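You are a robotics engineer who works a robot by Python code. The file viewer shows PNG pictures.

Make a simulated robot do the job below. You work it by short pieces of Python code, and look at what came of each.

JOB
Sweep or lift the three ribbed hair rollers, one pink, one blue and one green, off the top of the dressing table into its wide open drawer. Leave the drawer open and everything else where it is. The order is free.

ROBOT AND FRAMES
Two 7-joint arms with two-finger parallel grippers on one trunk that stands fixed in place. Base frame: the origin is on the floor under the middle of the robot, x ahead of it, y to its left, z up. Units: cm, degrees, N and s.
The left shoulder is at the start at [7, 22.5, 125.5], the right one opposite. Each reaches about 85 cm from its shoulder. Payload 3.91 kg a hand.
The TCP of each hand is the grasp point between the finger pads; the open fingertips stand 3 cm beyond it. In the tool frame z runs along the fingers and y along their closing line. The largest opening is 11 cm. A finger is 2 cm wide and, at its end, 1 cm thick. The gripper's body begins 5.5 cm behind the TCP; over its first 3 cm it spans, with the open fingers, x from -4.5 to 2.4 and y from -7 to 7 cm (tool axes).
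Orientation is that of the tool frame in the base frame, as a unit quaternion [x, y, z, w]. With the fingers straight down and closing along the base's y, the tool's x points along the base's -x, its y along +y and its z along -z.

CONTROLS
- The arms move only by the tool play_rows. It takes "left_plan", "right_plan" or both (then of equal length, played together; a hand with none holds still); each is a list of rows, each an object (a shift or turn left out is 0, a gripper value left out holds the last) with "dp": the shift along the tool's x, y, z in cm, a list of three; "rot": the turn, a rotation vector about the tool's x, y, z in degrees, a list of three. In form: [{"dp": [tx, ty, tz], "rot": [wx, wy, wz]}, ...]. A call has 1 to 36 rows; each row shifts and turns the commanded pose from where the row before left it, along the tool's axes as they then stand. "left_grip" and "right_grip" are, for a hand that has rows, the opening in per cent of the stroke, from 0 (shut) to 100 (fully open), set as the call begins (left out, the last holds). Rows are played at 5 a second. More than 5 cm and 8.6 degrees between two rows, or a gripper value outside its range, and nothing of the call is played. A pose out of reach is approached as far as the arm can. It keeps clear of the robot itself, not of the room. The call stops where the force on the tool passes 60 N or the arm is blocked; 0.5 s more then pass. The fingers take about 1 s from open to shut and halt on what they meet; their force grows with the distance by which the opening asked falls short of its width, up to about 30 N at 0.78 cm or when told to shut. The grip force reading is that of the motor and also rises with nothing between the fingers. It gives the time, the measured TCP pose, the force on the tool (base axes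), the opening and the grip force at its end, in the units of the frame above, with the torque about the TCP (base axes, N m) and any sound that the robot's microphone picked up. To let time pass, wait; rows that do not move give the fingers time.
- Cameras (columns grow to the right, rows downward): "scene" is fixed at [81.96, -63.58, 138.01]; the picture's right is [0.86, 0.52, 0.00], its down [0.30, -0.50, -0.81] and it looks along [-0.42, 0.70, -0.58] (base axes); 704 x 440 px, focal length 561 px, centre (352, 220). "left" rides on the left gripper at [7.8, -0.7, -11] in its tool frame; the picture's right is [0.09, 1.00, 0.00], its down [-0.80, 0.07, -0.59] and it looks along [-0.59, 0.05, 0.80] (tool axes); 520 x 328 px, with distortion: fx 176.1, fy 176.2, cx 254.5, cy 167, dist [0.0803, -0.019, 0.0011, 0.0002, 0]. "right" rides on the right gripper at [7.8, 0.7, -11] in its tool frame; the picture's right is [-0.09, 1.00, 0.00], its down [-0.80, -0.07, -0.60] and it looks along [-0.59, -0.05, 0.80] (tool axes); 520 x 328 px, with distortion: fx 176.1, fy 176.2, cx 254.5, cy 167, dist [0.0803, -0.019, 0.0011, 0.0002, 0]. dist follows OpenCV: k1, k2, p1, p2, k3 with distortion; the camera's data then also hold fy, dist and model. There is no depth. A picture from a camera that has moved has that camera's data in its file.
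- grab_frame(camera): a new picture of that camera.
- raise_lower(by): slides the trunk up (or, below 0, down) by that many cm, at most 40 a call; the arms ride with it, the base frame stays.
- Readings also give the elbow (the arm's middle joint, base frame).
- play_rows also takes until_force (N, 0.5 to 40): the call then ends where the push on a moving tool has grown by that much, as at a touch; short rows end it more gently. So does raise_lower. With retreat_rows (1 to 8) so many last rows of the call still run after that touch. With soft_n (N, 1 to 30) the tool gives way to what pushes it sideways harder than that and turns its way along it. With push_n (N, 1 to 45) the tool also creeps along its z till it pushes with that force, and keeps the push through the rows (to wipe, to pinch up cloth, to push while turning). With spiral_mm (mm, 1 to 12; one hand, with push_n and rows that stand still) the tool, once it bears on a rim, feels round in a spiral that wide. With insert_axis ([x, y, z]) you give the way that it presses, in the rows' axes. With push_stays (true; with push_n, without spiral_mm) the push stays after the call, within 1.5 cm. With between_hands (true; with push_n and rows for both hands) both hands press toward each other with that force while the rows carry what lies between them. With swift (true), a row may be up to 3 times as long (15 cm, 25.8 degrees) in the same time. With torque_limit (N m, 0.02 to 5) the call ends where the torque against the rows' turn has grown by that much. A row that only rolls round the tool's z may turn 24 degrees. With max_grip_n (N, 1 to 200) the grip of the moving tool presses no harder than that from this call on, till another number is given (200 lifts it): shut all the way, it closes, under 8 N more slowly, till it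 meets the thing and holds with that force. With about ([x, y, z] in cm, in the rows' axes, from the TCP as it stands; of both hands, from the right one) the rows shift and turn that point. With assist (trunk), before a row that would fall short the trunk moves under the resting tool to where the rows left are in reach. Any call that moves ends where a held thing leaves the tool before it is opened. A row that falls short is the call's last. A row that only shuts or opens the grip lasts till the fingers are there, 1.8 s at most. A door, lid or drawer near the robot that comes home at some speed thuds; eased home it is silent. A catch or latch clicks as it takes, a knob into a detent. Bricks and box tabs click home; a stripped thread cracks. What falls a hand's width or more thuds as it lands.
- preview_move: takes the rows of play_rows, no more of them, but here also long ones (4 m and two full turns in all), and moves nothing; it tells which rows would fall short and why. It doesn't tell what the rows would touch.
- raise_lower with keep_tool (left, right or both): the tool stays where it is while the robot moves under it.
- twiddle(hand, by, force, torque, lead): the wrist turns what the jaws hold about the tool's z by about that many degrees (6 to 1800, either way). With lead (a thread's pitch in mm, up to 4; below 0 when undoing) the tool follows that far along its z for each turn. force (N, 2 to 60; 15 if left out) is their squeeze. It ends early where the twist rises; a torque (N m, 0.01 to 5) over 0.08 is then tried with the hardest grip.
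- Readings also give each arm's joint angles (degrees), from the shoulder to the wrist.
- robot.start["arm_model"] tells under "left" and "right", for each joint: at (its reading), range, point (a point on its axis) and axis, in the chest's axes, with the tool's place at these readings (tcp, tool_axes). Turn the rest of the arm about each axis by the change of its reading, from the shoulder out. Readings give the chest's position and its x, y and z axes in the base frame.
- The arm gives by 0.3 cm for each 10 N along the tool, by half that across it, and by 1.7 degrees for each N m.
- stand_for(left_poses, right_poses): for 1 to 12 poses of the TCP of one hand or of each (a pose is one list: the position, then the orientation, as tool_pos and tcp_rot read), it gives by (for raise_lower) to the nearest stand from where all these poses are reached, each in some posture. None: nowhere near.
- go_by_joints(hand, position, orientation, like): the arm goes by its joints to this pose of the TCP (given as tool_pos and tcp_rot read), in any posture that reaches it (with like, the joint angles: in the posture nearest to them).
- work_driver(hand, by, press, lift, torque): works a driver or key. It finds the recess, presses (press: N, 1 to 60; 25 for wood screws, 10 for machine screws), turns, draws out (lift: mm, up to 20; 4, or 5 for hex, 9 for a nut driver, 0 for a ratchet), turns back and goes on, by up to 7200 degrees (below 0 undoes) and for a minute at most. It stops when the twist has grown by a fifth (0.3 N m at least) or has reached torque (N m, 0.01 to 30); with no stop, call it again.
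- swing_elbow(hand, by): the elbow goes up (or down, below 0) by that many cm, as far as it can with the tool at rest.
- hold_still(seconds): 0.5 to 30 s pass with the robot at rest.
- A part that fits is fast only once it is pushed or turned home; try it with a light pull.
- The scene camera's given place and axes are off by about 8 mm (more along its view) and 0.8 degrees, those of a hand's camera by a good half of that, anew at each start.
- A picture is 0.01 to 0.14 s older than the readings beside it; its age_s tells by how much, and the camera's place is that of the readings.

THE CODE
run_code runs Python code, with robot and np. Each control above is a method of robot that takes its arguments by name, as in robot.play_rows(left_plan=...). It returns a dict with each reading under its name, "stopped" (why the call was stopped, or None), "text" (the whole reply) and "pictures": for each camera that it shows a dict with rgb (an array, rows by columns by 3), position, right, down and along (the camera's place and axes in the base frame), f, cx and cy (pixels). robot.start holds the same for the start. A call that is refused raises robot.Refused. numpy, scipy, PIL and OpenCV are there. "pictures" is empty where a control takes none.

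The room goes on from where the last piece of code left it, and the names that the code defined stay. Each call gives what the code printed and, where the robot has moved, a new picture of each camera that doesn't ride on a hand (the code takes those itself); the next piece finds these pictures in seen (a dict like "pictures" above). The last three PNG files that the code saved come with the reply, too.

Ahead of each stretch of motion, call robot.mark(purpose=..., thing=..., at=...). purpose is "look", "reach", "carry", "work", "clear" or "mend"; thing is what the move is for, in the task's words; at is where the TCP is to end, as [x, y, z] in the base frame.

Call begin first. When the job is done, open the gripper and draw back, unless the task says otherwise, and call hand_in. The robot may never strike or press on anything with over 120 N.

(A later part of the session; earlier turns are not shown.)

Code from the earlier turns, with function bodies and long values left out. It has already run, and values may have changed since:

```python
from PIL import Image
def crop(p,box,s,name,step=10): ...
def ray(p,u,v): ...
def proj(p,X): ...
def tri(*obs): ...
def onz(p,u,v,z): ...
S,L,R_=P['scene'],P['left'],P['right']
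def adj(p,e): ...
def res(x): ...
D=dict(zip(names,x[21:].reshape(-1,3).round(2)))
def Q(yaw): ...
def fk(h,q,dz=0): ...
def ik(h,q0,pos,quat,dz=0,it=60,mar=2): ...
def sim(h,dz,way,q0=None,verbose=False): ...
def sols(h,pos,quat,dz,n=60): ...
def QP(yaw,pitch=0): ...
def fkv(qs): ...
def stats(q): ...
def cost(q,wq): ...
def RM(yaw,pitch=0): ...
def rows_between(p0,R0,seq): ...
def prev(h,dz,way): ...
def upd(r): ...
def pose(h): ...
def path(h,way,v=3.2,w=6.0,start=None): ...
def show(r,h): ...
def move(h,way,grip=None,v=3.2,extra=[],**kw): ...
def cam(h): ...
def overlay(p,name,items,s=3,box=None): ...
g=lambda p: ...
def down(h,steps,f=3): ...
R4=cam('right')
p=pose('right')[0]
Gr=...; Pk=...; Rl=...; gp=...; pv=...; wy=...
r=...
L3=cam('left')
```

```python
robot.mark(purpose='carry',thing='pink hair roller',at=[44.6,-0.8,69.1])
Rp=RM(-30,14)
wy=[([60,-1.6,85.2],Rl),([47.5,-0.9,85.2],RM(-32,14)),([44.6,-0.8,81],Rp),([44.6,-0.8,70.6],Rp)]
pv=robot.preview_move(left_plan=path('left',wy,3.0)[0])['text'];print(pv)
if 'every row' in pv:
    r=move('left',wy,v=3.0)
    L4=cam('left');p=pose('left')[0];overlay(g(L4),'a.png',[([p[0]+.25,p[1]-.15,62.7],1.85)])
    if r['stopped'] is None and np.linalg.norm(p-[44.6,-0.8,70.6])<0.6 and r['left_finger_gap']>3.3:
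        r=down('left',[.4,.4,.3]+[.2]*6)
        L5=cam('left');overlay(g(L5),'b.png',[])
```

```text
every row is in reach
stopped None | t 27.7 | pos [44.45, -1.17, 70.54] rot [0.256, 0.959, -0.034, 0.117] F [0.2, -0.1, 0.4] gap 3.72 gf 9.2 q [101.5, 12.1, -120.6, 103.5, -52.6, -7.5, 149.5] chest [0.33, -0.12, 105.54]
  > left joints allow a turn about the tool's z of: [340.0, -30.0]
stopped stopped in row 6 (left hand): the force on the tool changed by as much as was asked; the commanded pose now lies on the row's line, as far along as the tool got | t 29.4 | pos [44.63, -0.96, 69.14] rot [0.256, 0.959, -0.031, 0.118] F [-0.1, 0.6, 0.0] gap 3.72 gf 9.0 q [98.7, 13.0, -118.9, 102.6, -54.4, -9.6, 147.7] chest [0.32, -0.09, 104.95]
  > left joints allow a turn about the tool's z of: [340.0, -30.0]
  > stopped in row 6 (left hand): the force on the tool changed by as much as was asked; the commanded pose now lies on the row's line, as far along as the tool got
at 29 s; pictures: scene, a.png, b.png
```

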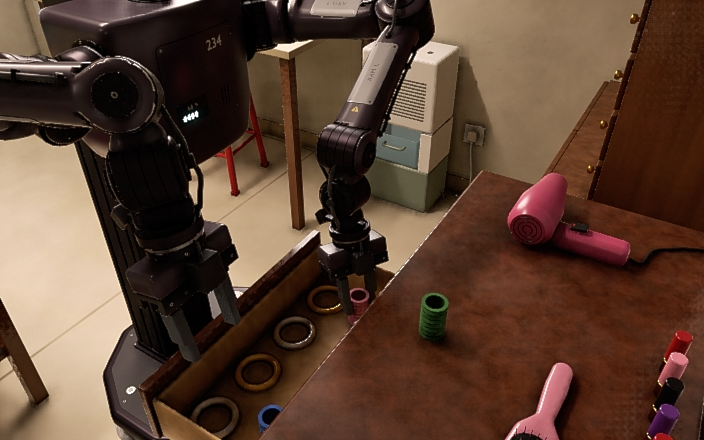

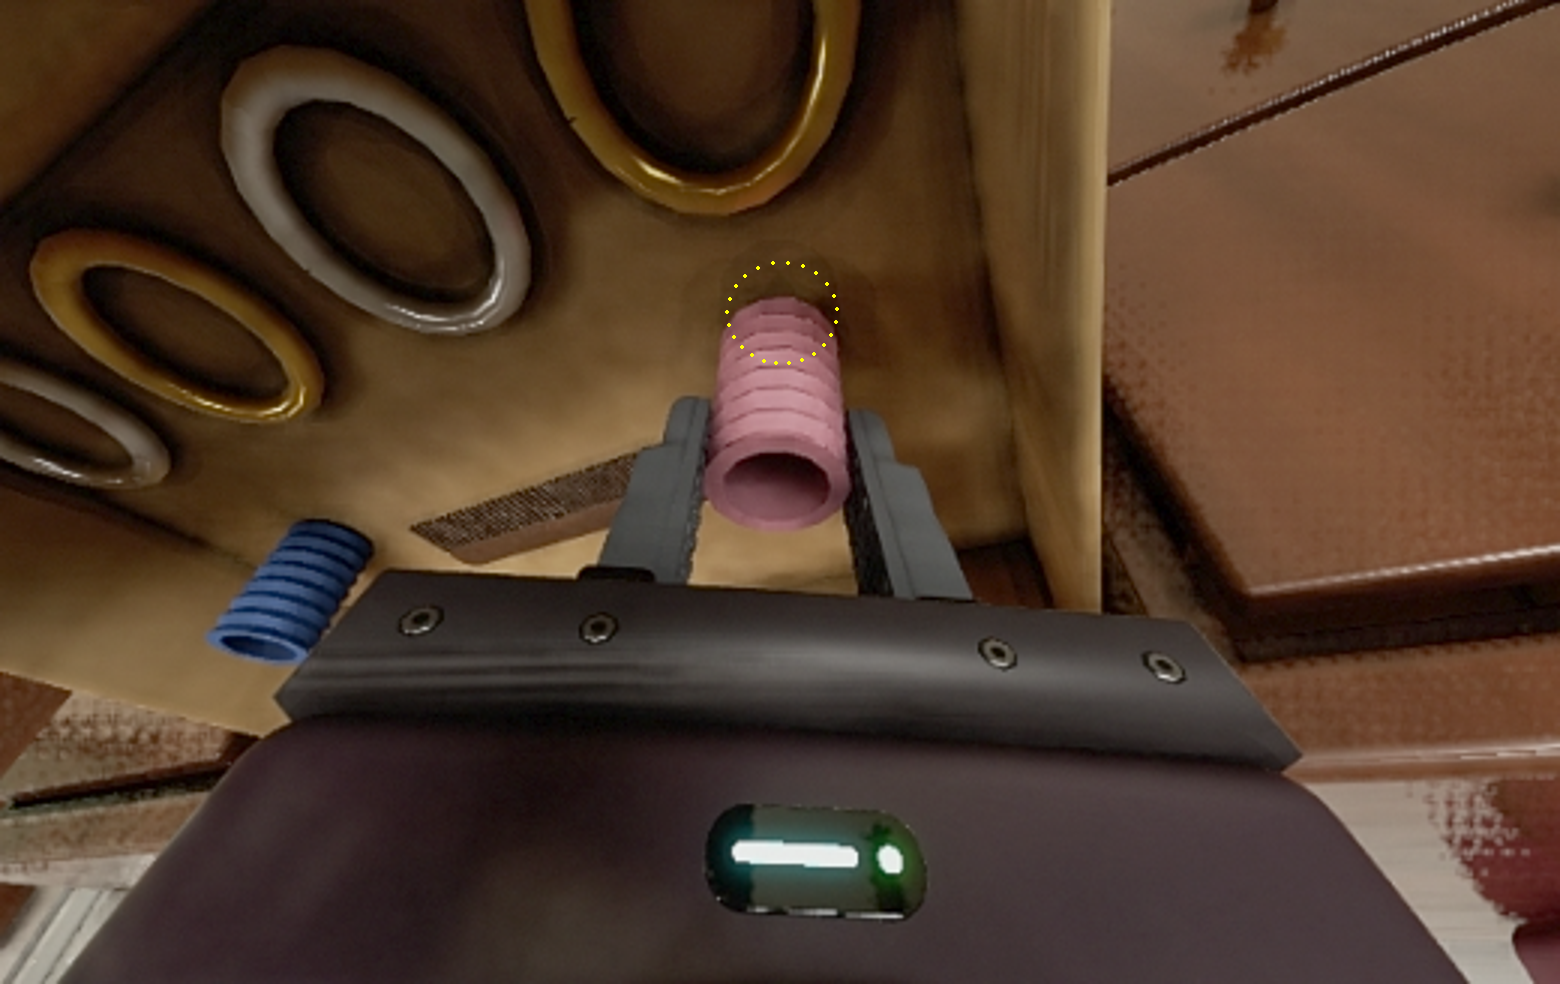

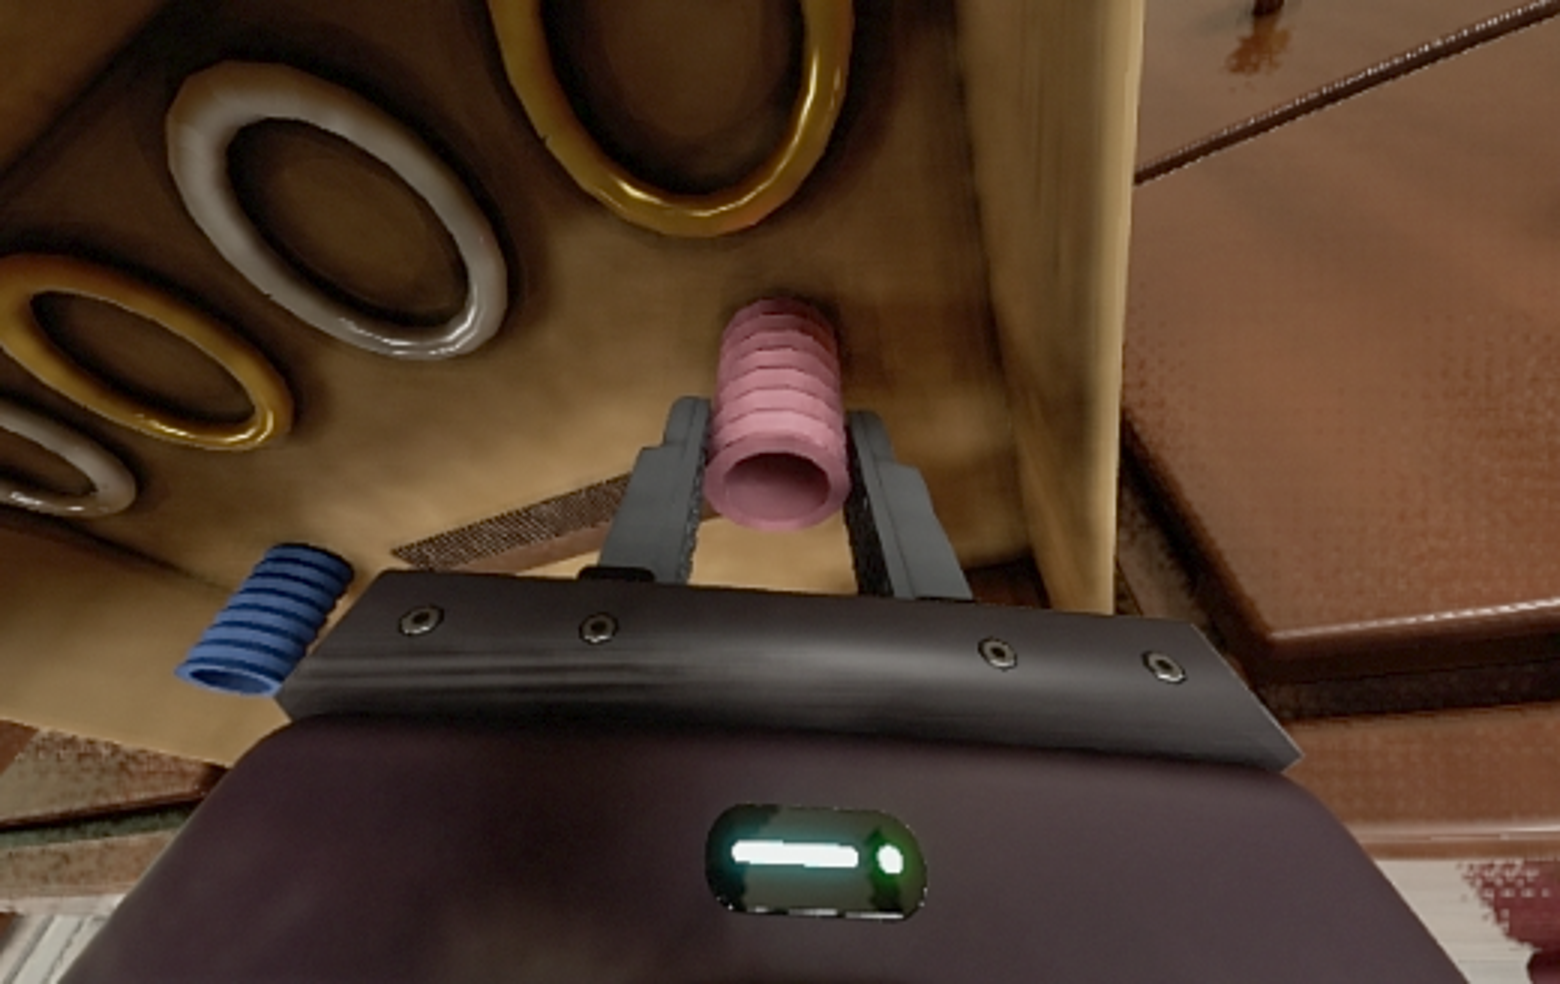

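```python
p=pose('left')[0]
robot.mark(purpose='clear',thing='pink hair roller',at=p.round(1).tolist())
r=upd(robot.play_rows(left_plan=[{}],left_grip=55));show(r,'left')
fg=np.array([np.cos(np.radians(-30)),np.sin(np.radians(-30)),0]);gg=Gr-0.35*fg+[0,0,0.1];Rg=RM(-30,14)
p=pose('left')[0]
wy=[(p+[-0.2,0.1,6],Rg),([46.5,-1.6,82.5],Rg),(gg-7*fg+[0,0,4.6],Rg),(gg-2*fg+[0,0,3.5],Rg),(gg,Rg)]
rows,pp=path('left',wy,2.8);print(pp.round(1).tolist())
pv=robot.preview_move(left_plan=rows)['text'];print(pv)
if r['left_finger_gap']>5 and 'every row' in pv:
    robot.mark(purpose='reach',thing='green hair roller',at=gg.round(1).tolist())
    r=move('left',wy,v=2.8)
    L6=cam('left');overlay(L6,'a.png',[(Gr,1.87)])
```

```text
stopped None | t 30.2 | pos [44.66, -0.94, 69.14] rot [0.256, 0.959, -0.031, 0.118] F [0.0, 0.4, 0.8] gap 6.04 gf 0.0 q [98.6, 12.9, -118.9, 102.5, -54.4, -9.5, 147.7] chest [0.32, -0.09, 104.95]
  > left joints allow a turn about the tool's z of: [340.0, -30.0]
[[44.6, -0.9, 70.1], [44.5, -0.9, 72.1], [44.5, -0.8, 74.8], [44.7, -0.9, 77.6], [45.5, -1.2, 80.5], [46.6, -1.6, 82.6], [48.3, -2.2, 84.2], [50.8, -3.1, 85.6], [53.5, -4.2, 86.6], [55.9, -5.3, 86.8], [58.4, -6.7, 86.2], [60.2, -7.8, 85.1], [61.0, -8.3, 83.3], [61.3, -8.4, 82.2]]
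every row is in reach
stopped None | t 33.4 | pos [61.29, -8.56, 82.3] rot [0.256, 0.959, -0.031, 0.117] F [-0.4, -0.3, 0.1] gap 6.04 gf 0.1 q [106.2, -9.4, -116.9, 53.1, -62.7, 22.0, 128.3] chest [0.42, -0.19, 105.16]
  > left joints allow a turn about the tool's z of: [330.0, -60.0]
at 33 s; pictures: scene, a.png
```

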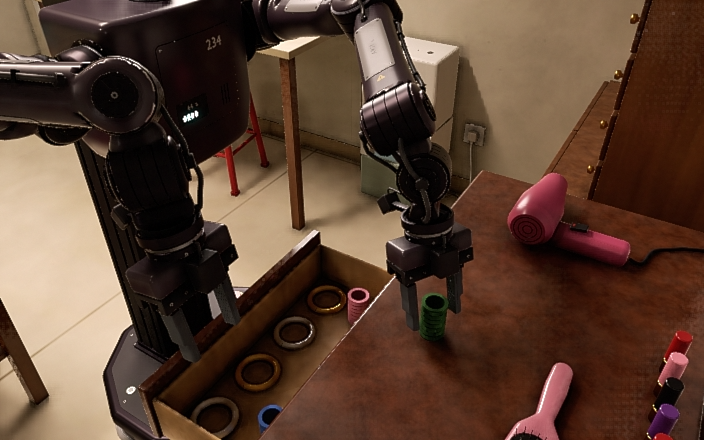

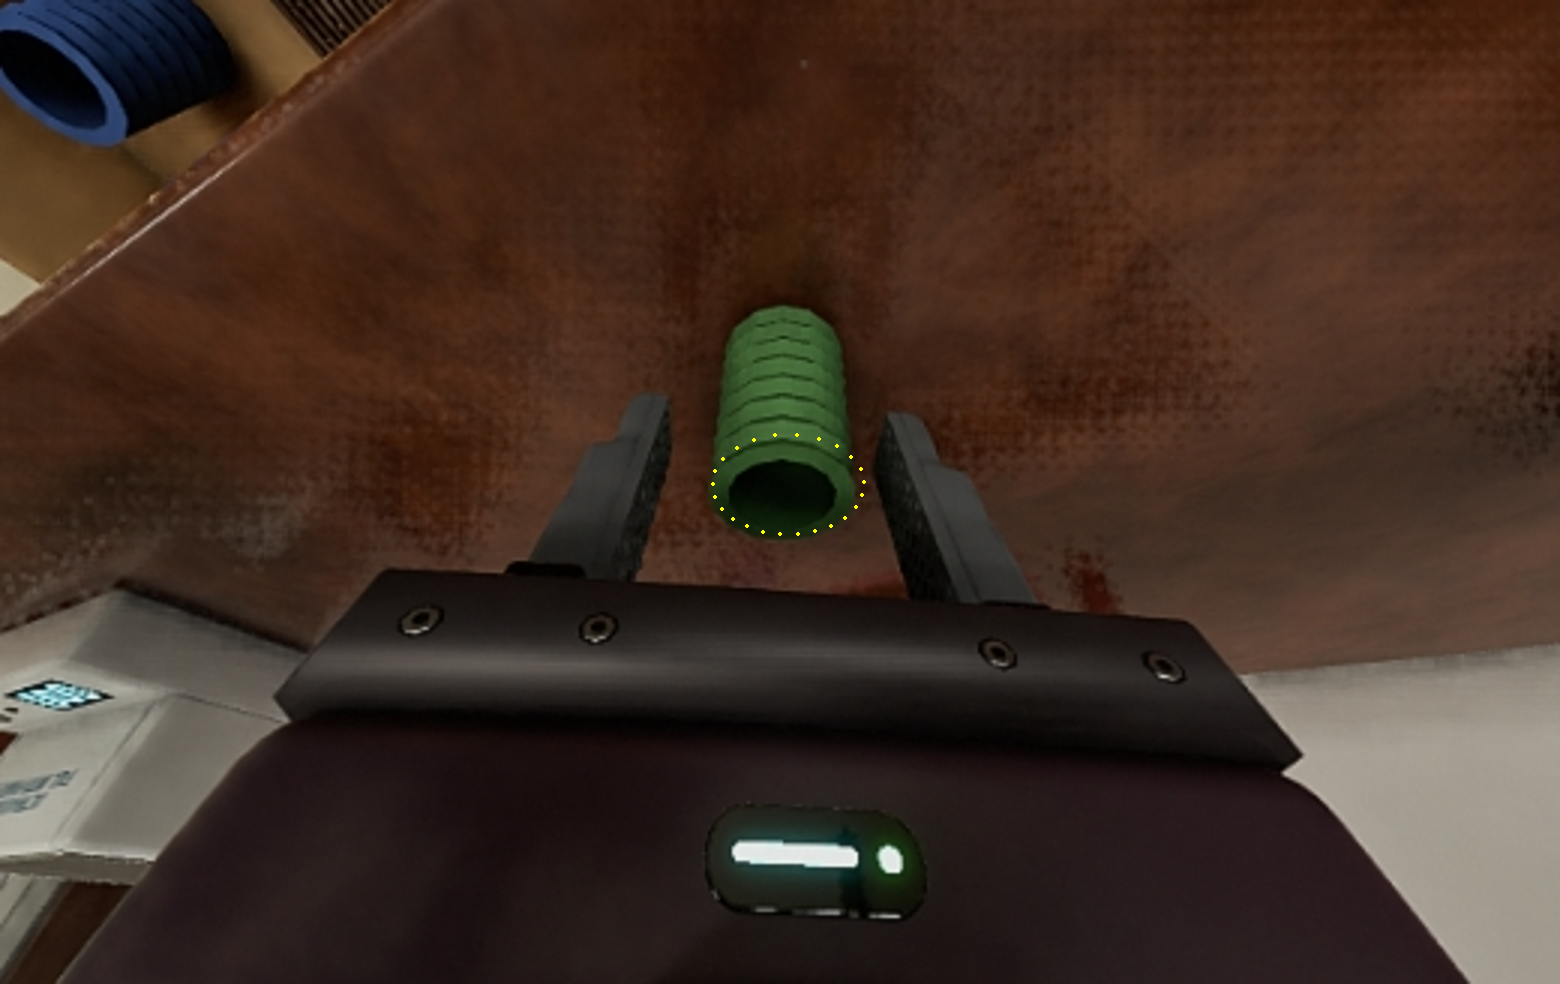

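```python
r=upd(robot.play_rows(left_plan=[{}],left_grip=0,max_grip_n=10));show(r,'left')
wy=[([60.2,-8.6,85.2],Rg),([47,-9.3,85.2],Rg),([43.9,-9.4,81],Rg),([43.9,-9.4,70.5],Rg)]
pv=robot.preview_move(left_plan=path('left',wy,3.0)[0])['text'];print(pv)
if 'every row' in pv and 3.4<r['left_finger_gap']<4:
    robot.mark(purpose='carry',thing='green hair roller',at=[43.9,-9.4,69.1])
    r=move('left',wy,v=3.0)
    p=pose('left')[0]
    if r['stopped'] is None and np.linalg.norm(p-[43.9,-9.4,70.5])<0.6 and r['left_finger_gap']>3.3:
        r=down('left',[.4,.4,.3]+[.2]*6)
L7=cam('left');overlay(g(L7),'b.png',[])
```

```text
stopped None | t 35.6 | pos [61.33, -8.57, 82.33] rot [0.257, 0.959, -0.031, 0.117] F [-0.3, 0.0, 2.1] gap 3.73 gf 8.5 q [106.1, -9.7, -117.0, 52.4, -62.9, 22.3, 128.0] chest [0.39, -0.19, 105.16]
  > left joints allow a turn about the tool's z of: [330.0, -60.0]
every row is in reach
stopped None | t 38.6 | pos [43.76, -9.3, 70.42] rot [0.256, 0.959, -0.034, 0.119] F [0.1, 0.8, -0.1] gap 3.73 gf 8.7 q [98.5, -1.2, -115.0, 92.9, -58.0, -5.6, 154.0] chest [0.41, -0.18, 104.82]
  > left joints allow a turn about the tool's z of: [140.0, -30.0]
stopped stopped in row 6 (left hand): the force on the tool changed by as much as was asked; the commanded pose now lies on the row's line, as far along as the tool got | t 40.3 | pos [43.81, -9.32, 68.94] rot [0.256, 0.959, -0.034, 0.119] F [-0.1, -1.3, -0.5] gap 3.73 gf 8.4 q [96.9, -1.6, -115.9, 91.8, -57.1, -6.6, 153.2] chest [0.4, -0.18, 104.81]
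  > left joints allow a turn about the tool's z of: [130.0, -30.0]
  > stopped in row 6 (left hand): the force on the tool changed by as much as was asked; the commanded pose now lies on the row's line, as far along as the tool got
at 40 s; pictures: scene, b.png
```

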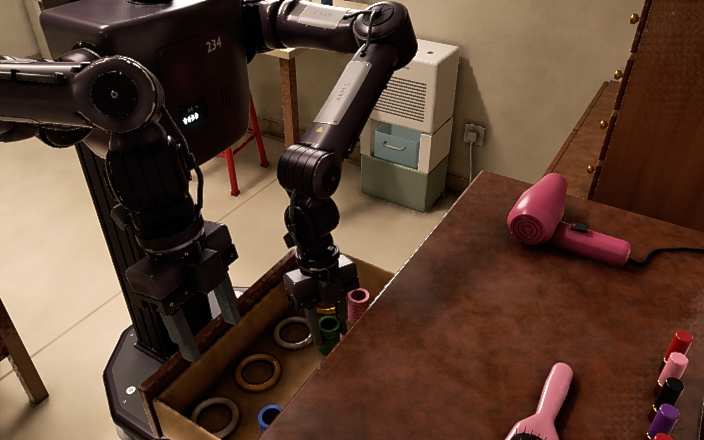

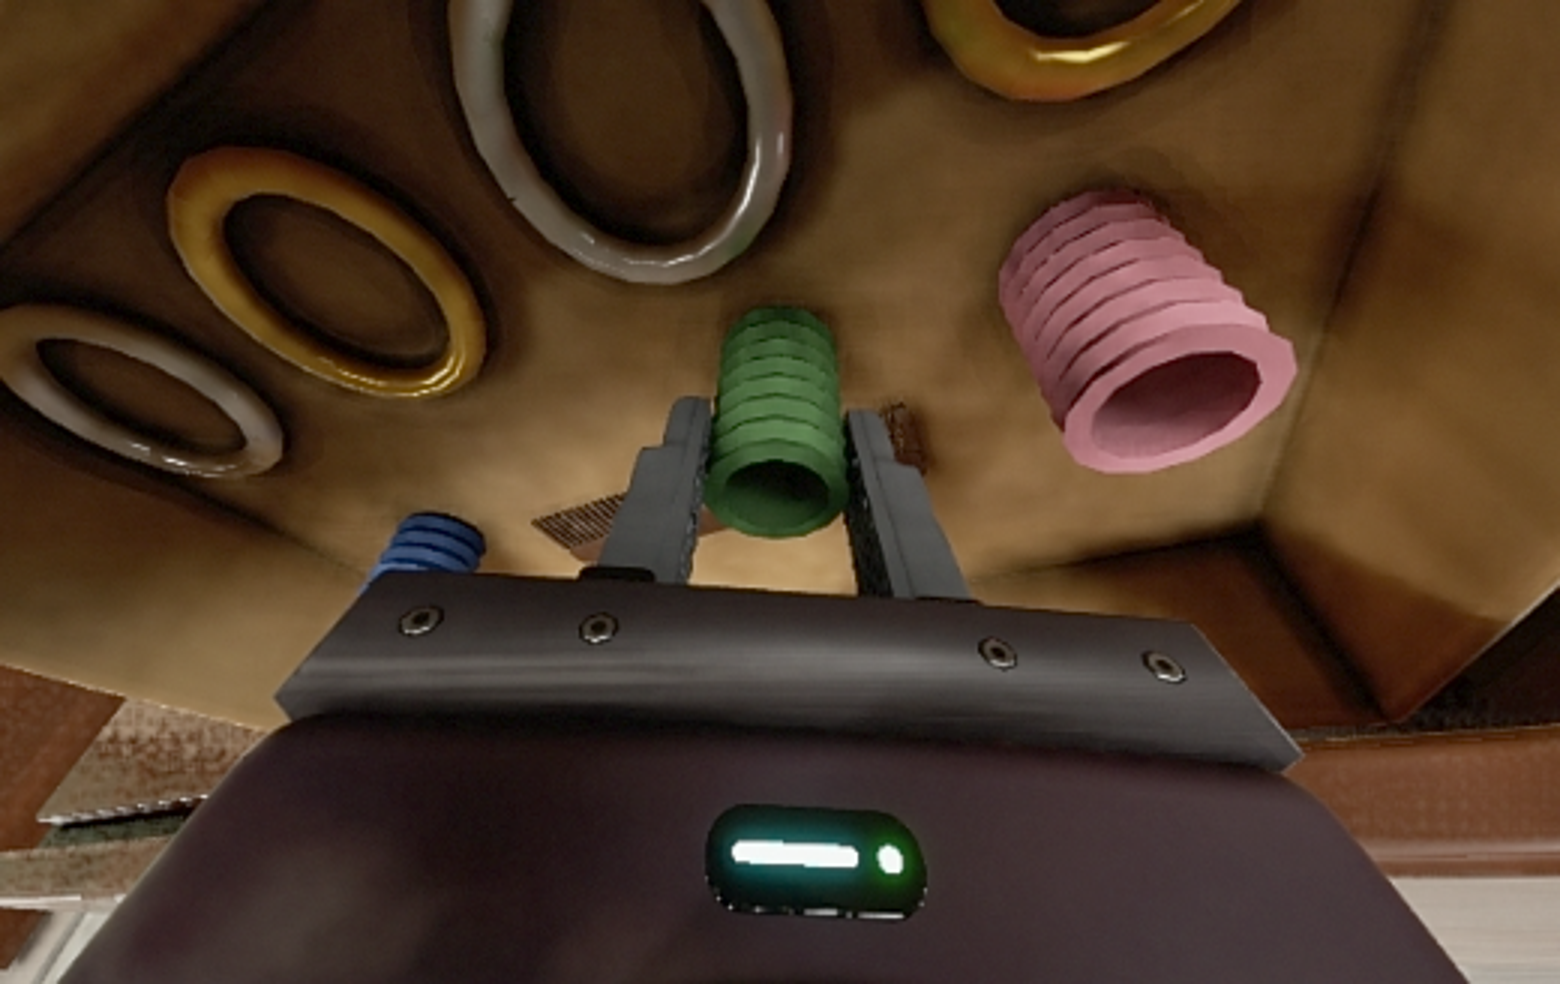

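```python
robot.mark(purpose='clear',thing='green hair roller',at=[44,6,91])
r=upd(robot.play_rows(left_plan=[{}],left_grip=52));show(r,'left')
p=pose('left')[0]
wy=[(p+[-0.1,0,7],Rg),([43.8,-6,83],Rg),([44,6,91],RM(-30,8))]
pv=robot.preview_move(left_plan=path('left',wy)[0])['text'];print(pv)
if r['left_finger_gap']>5 and 'every row' in pv:
    r=move('left',wy)
S9=cam('scene');R9=cam('right');L9=cam('left')
overlay(g(R9),'a.png',[(D[k],3.75) for k in('b1','b2','b3','b4')]+[(D[k],0.1) for k in('c1','c2','c3')],s=2)
overlay(g(L9),'b.png',[],s=2)
Image.fromarray((S9['rgb']//2+S['rgb']//2)).resize((1408,880),Image.BICUBIC).save('c.png')
```

```text
stopped None | t 41.0 | pos [43.85, -9.31, 68.96] rot [0.256, 0.959, -0.033, 0.118] F [-0.5, -0.6, 0.2] gap 5.67 gf 0.0 q [97.0, -1.6, -115.9, 91.7, -57.1, -6.5, 153.1] chest [0.4, -0.18, 104.82]
  > left joints allow a turn about the tool's z of: [130.0, -30.0]
every row is in reach
stopped None | t 43.9 | pos [43.91, 6.07, 91.3] rot [0.259, 0.963, -0.021, 0.067] F [-0.7, 0.2, 0.1] gap 5.67 gf 0.0 q [126.9, 27.7, -108.8, 112.7, -71.1, 23.0, 145.4] chest [0.48, -0.11, 105.55]
  > left joints allow a turn about the tool's z of: [330.0, -30.0]
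at 44 s; pictures: scene, a.png, b.png, c.png
```

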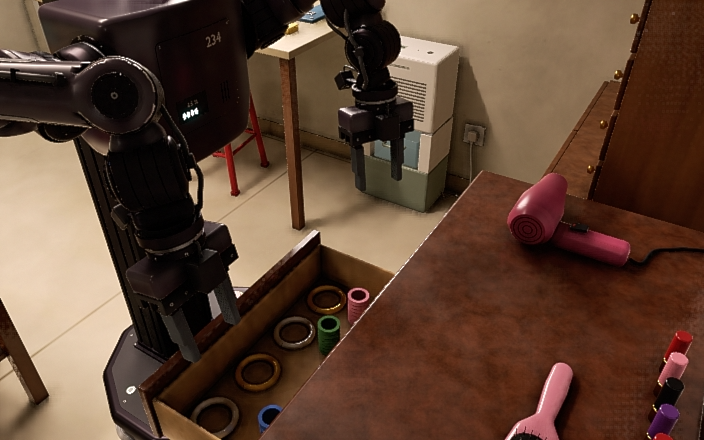

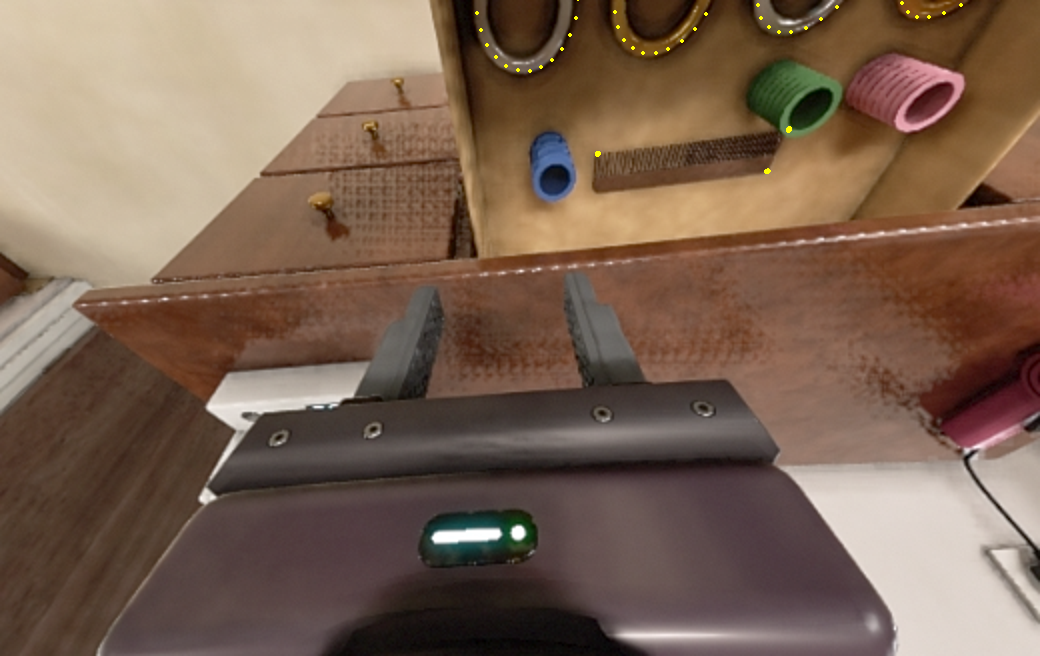

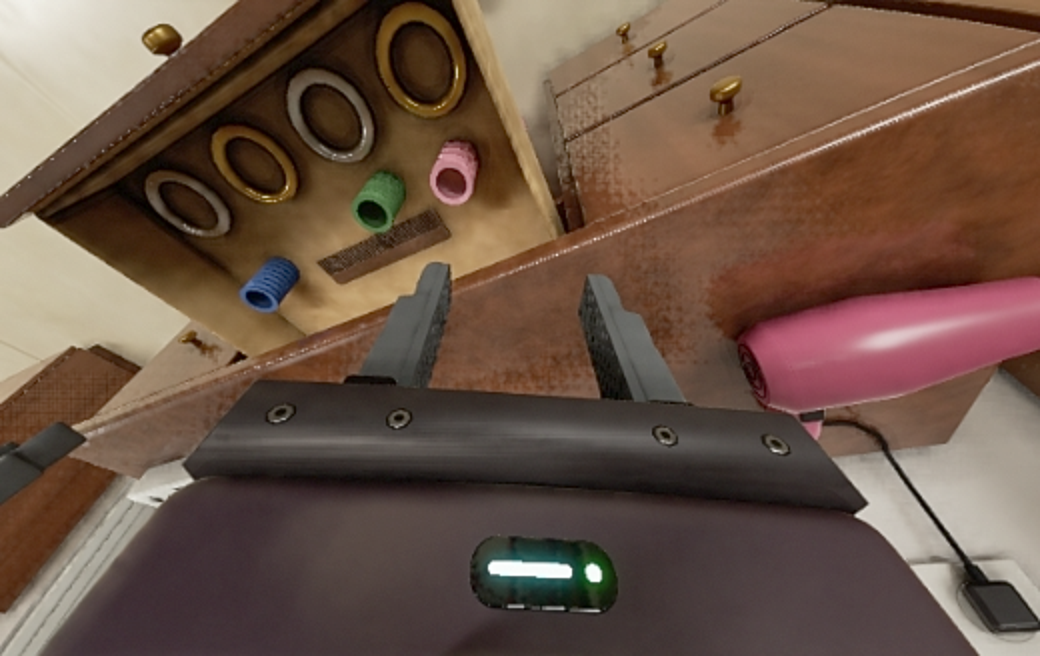

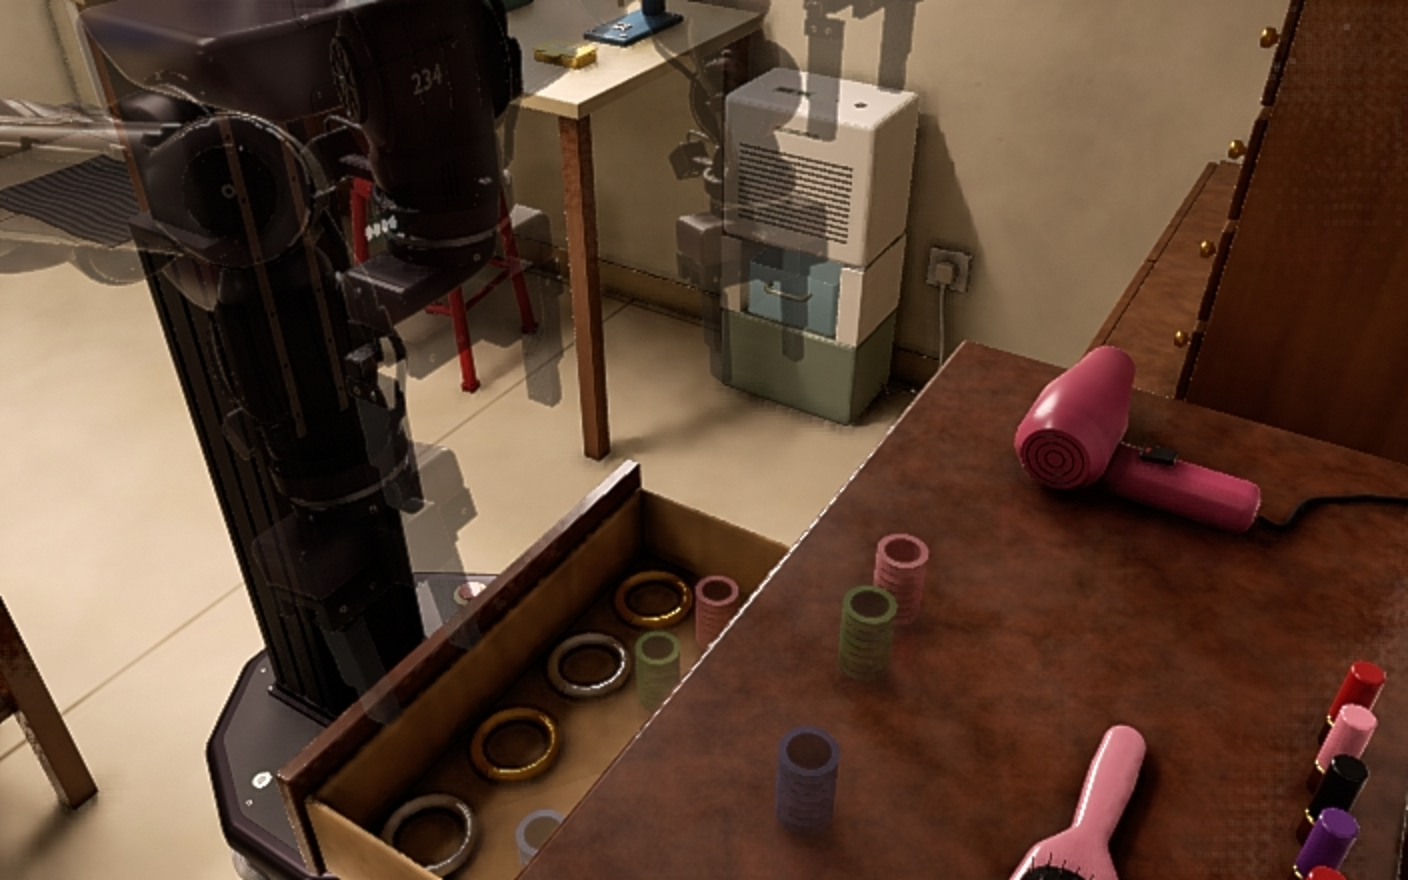

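Request:
hand_in()

```text
Handed in.
```

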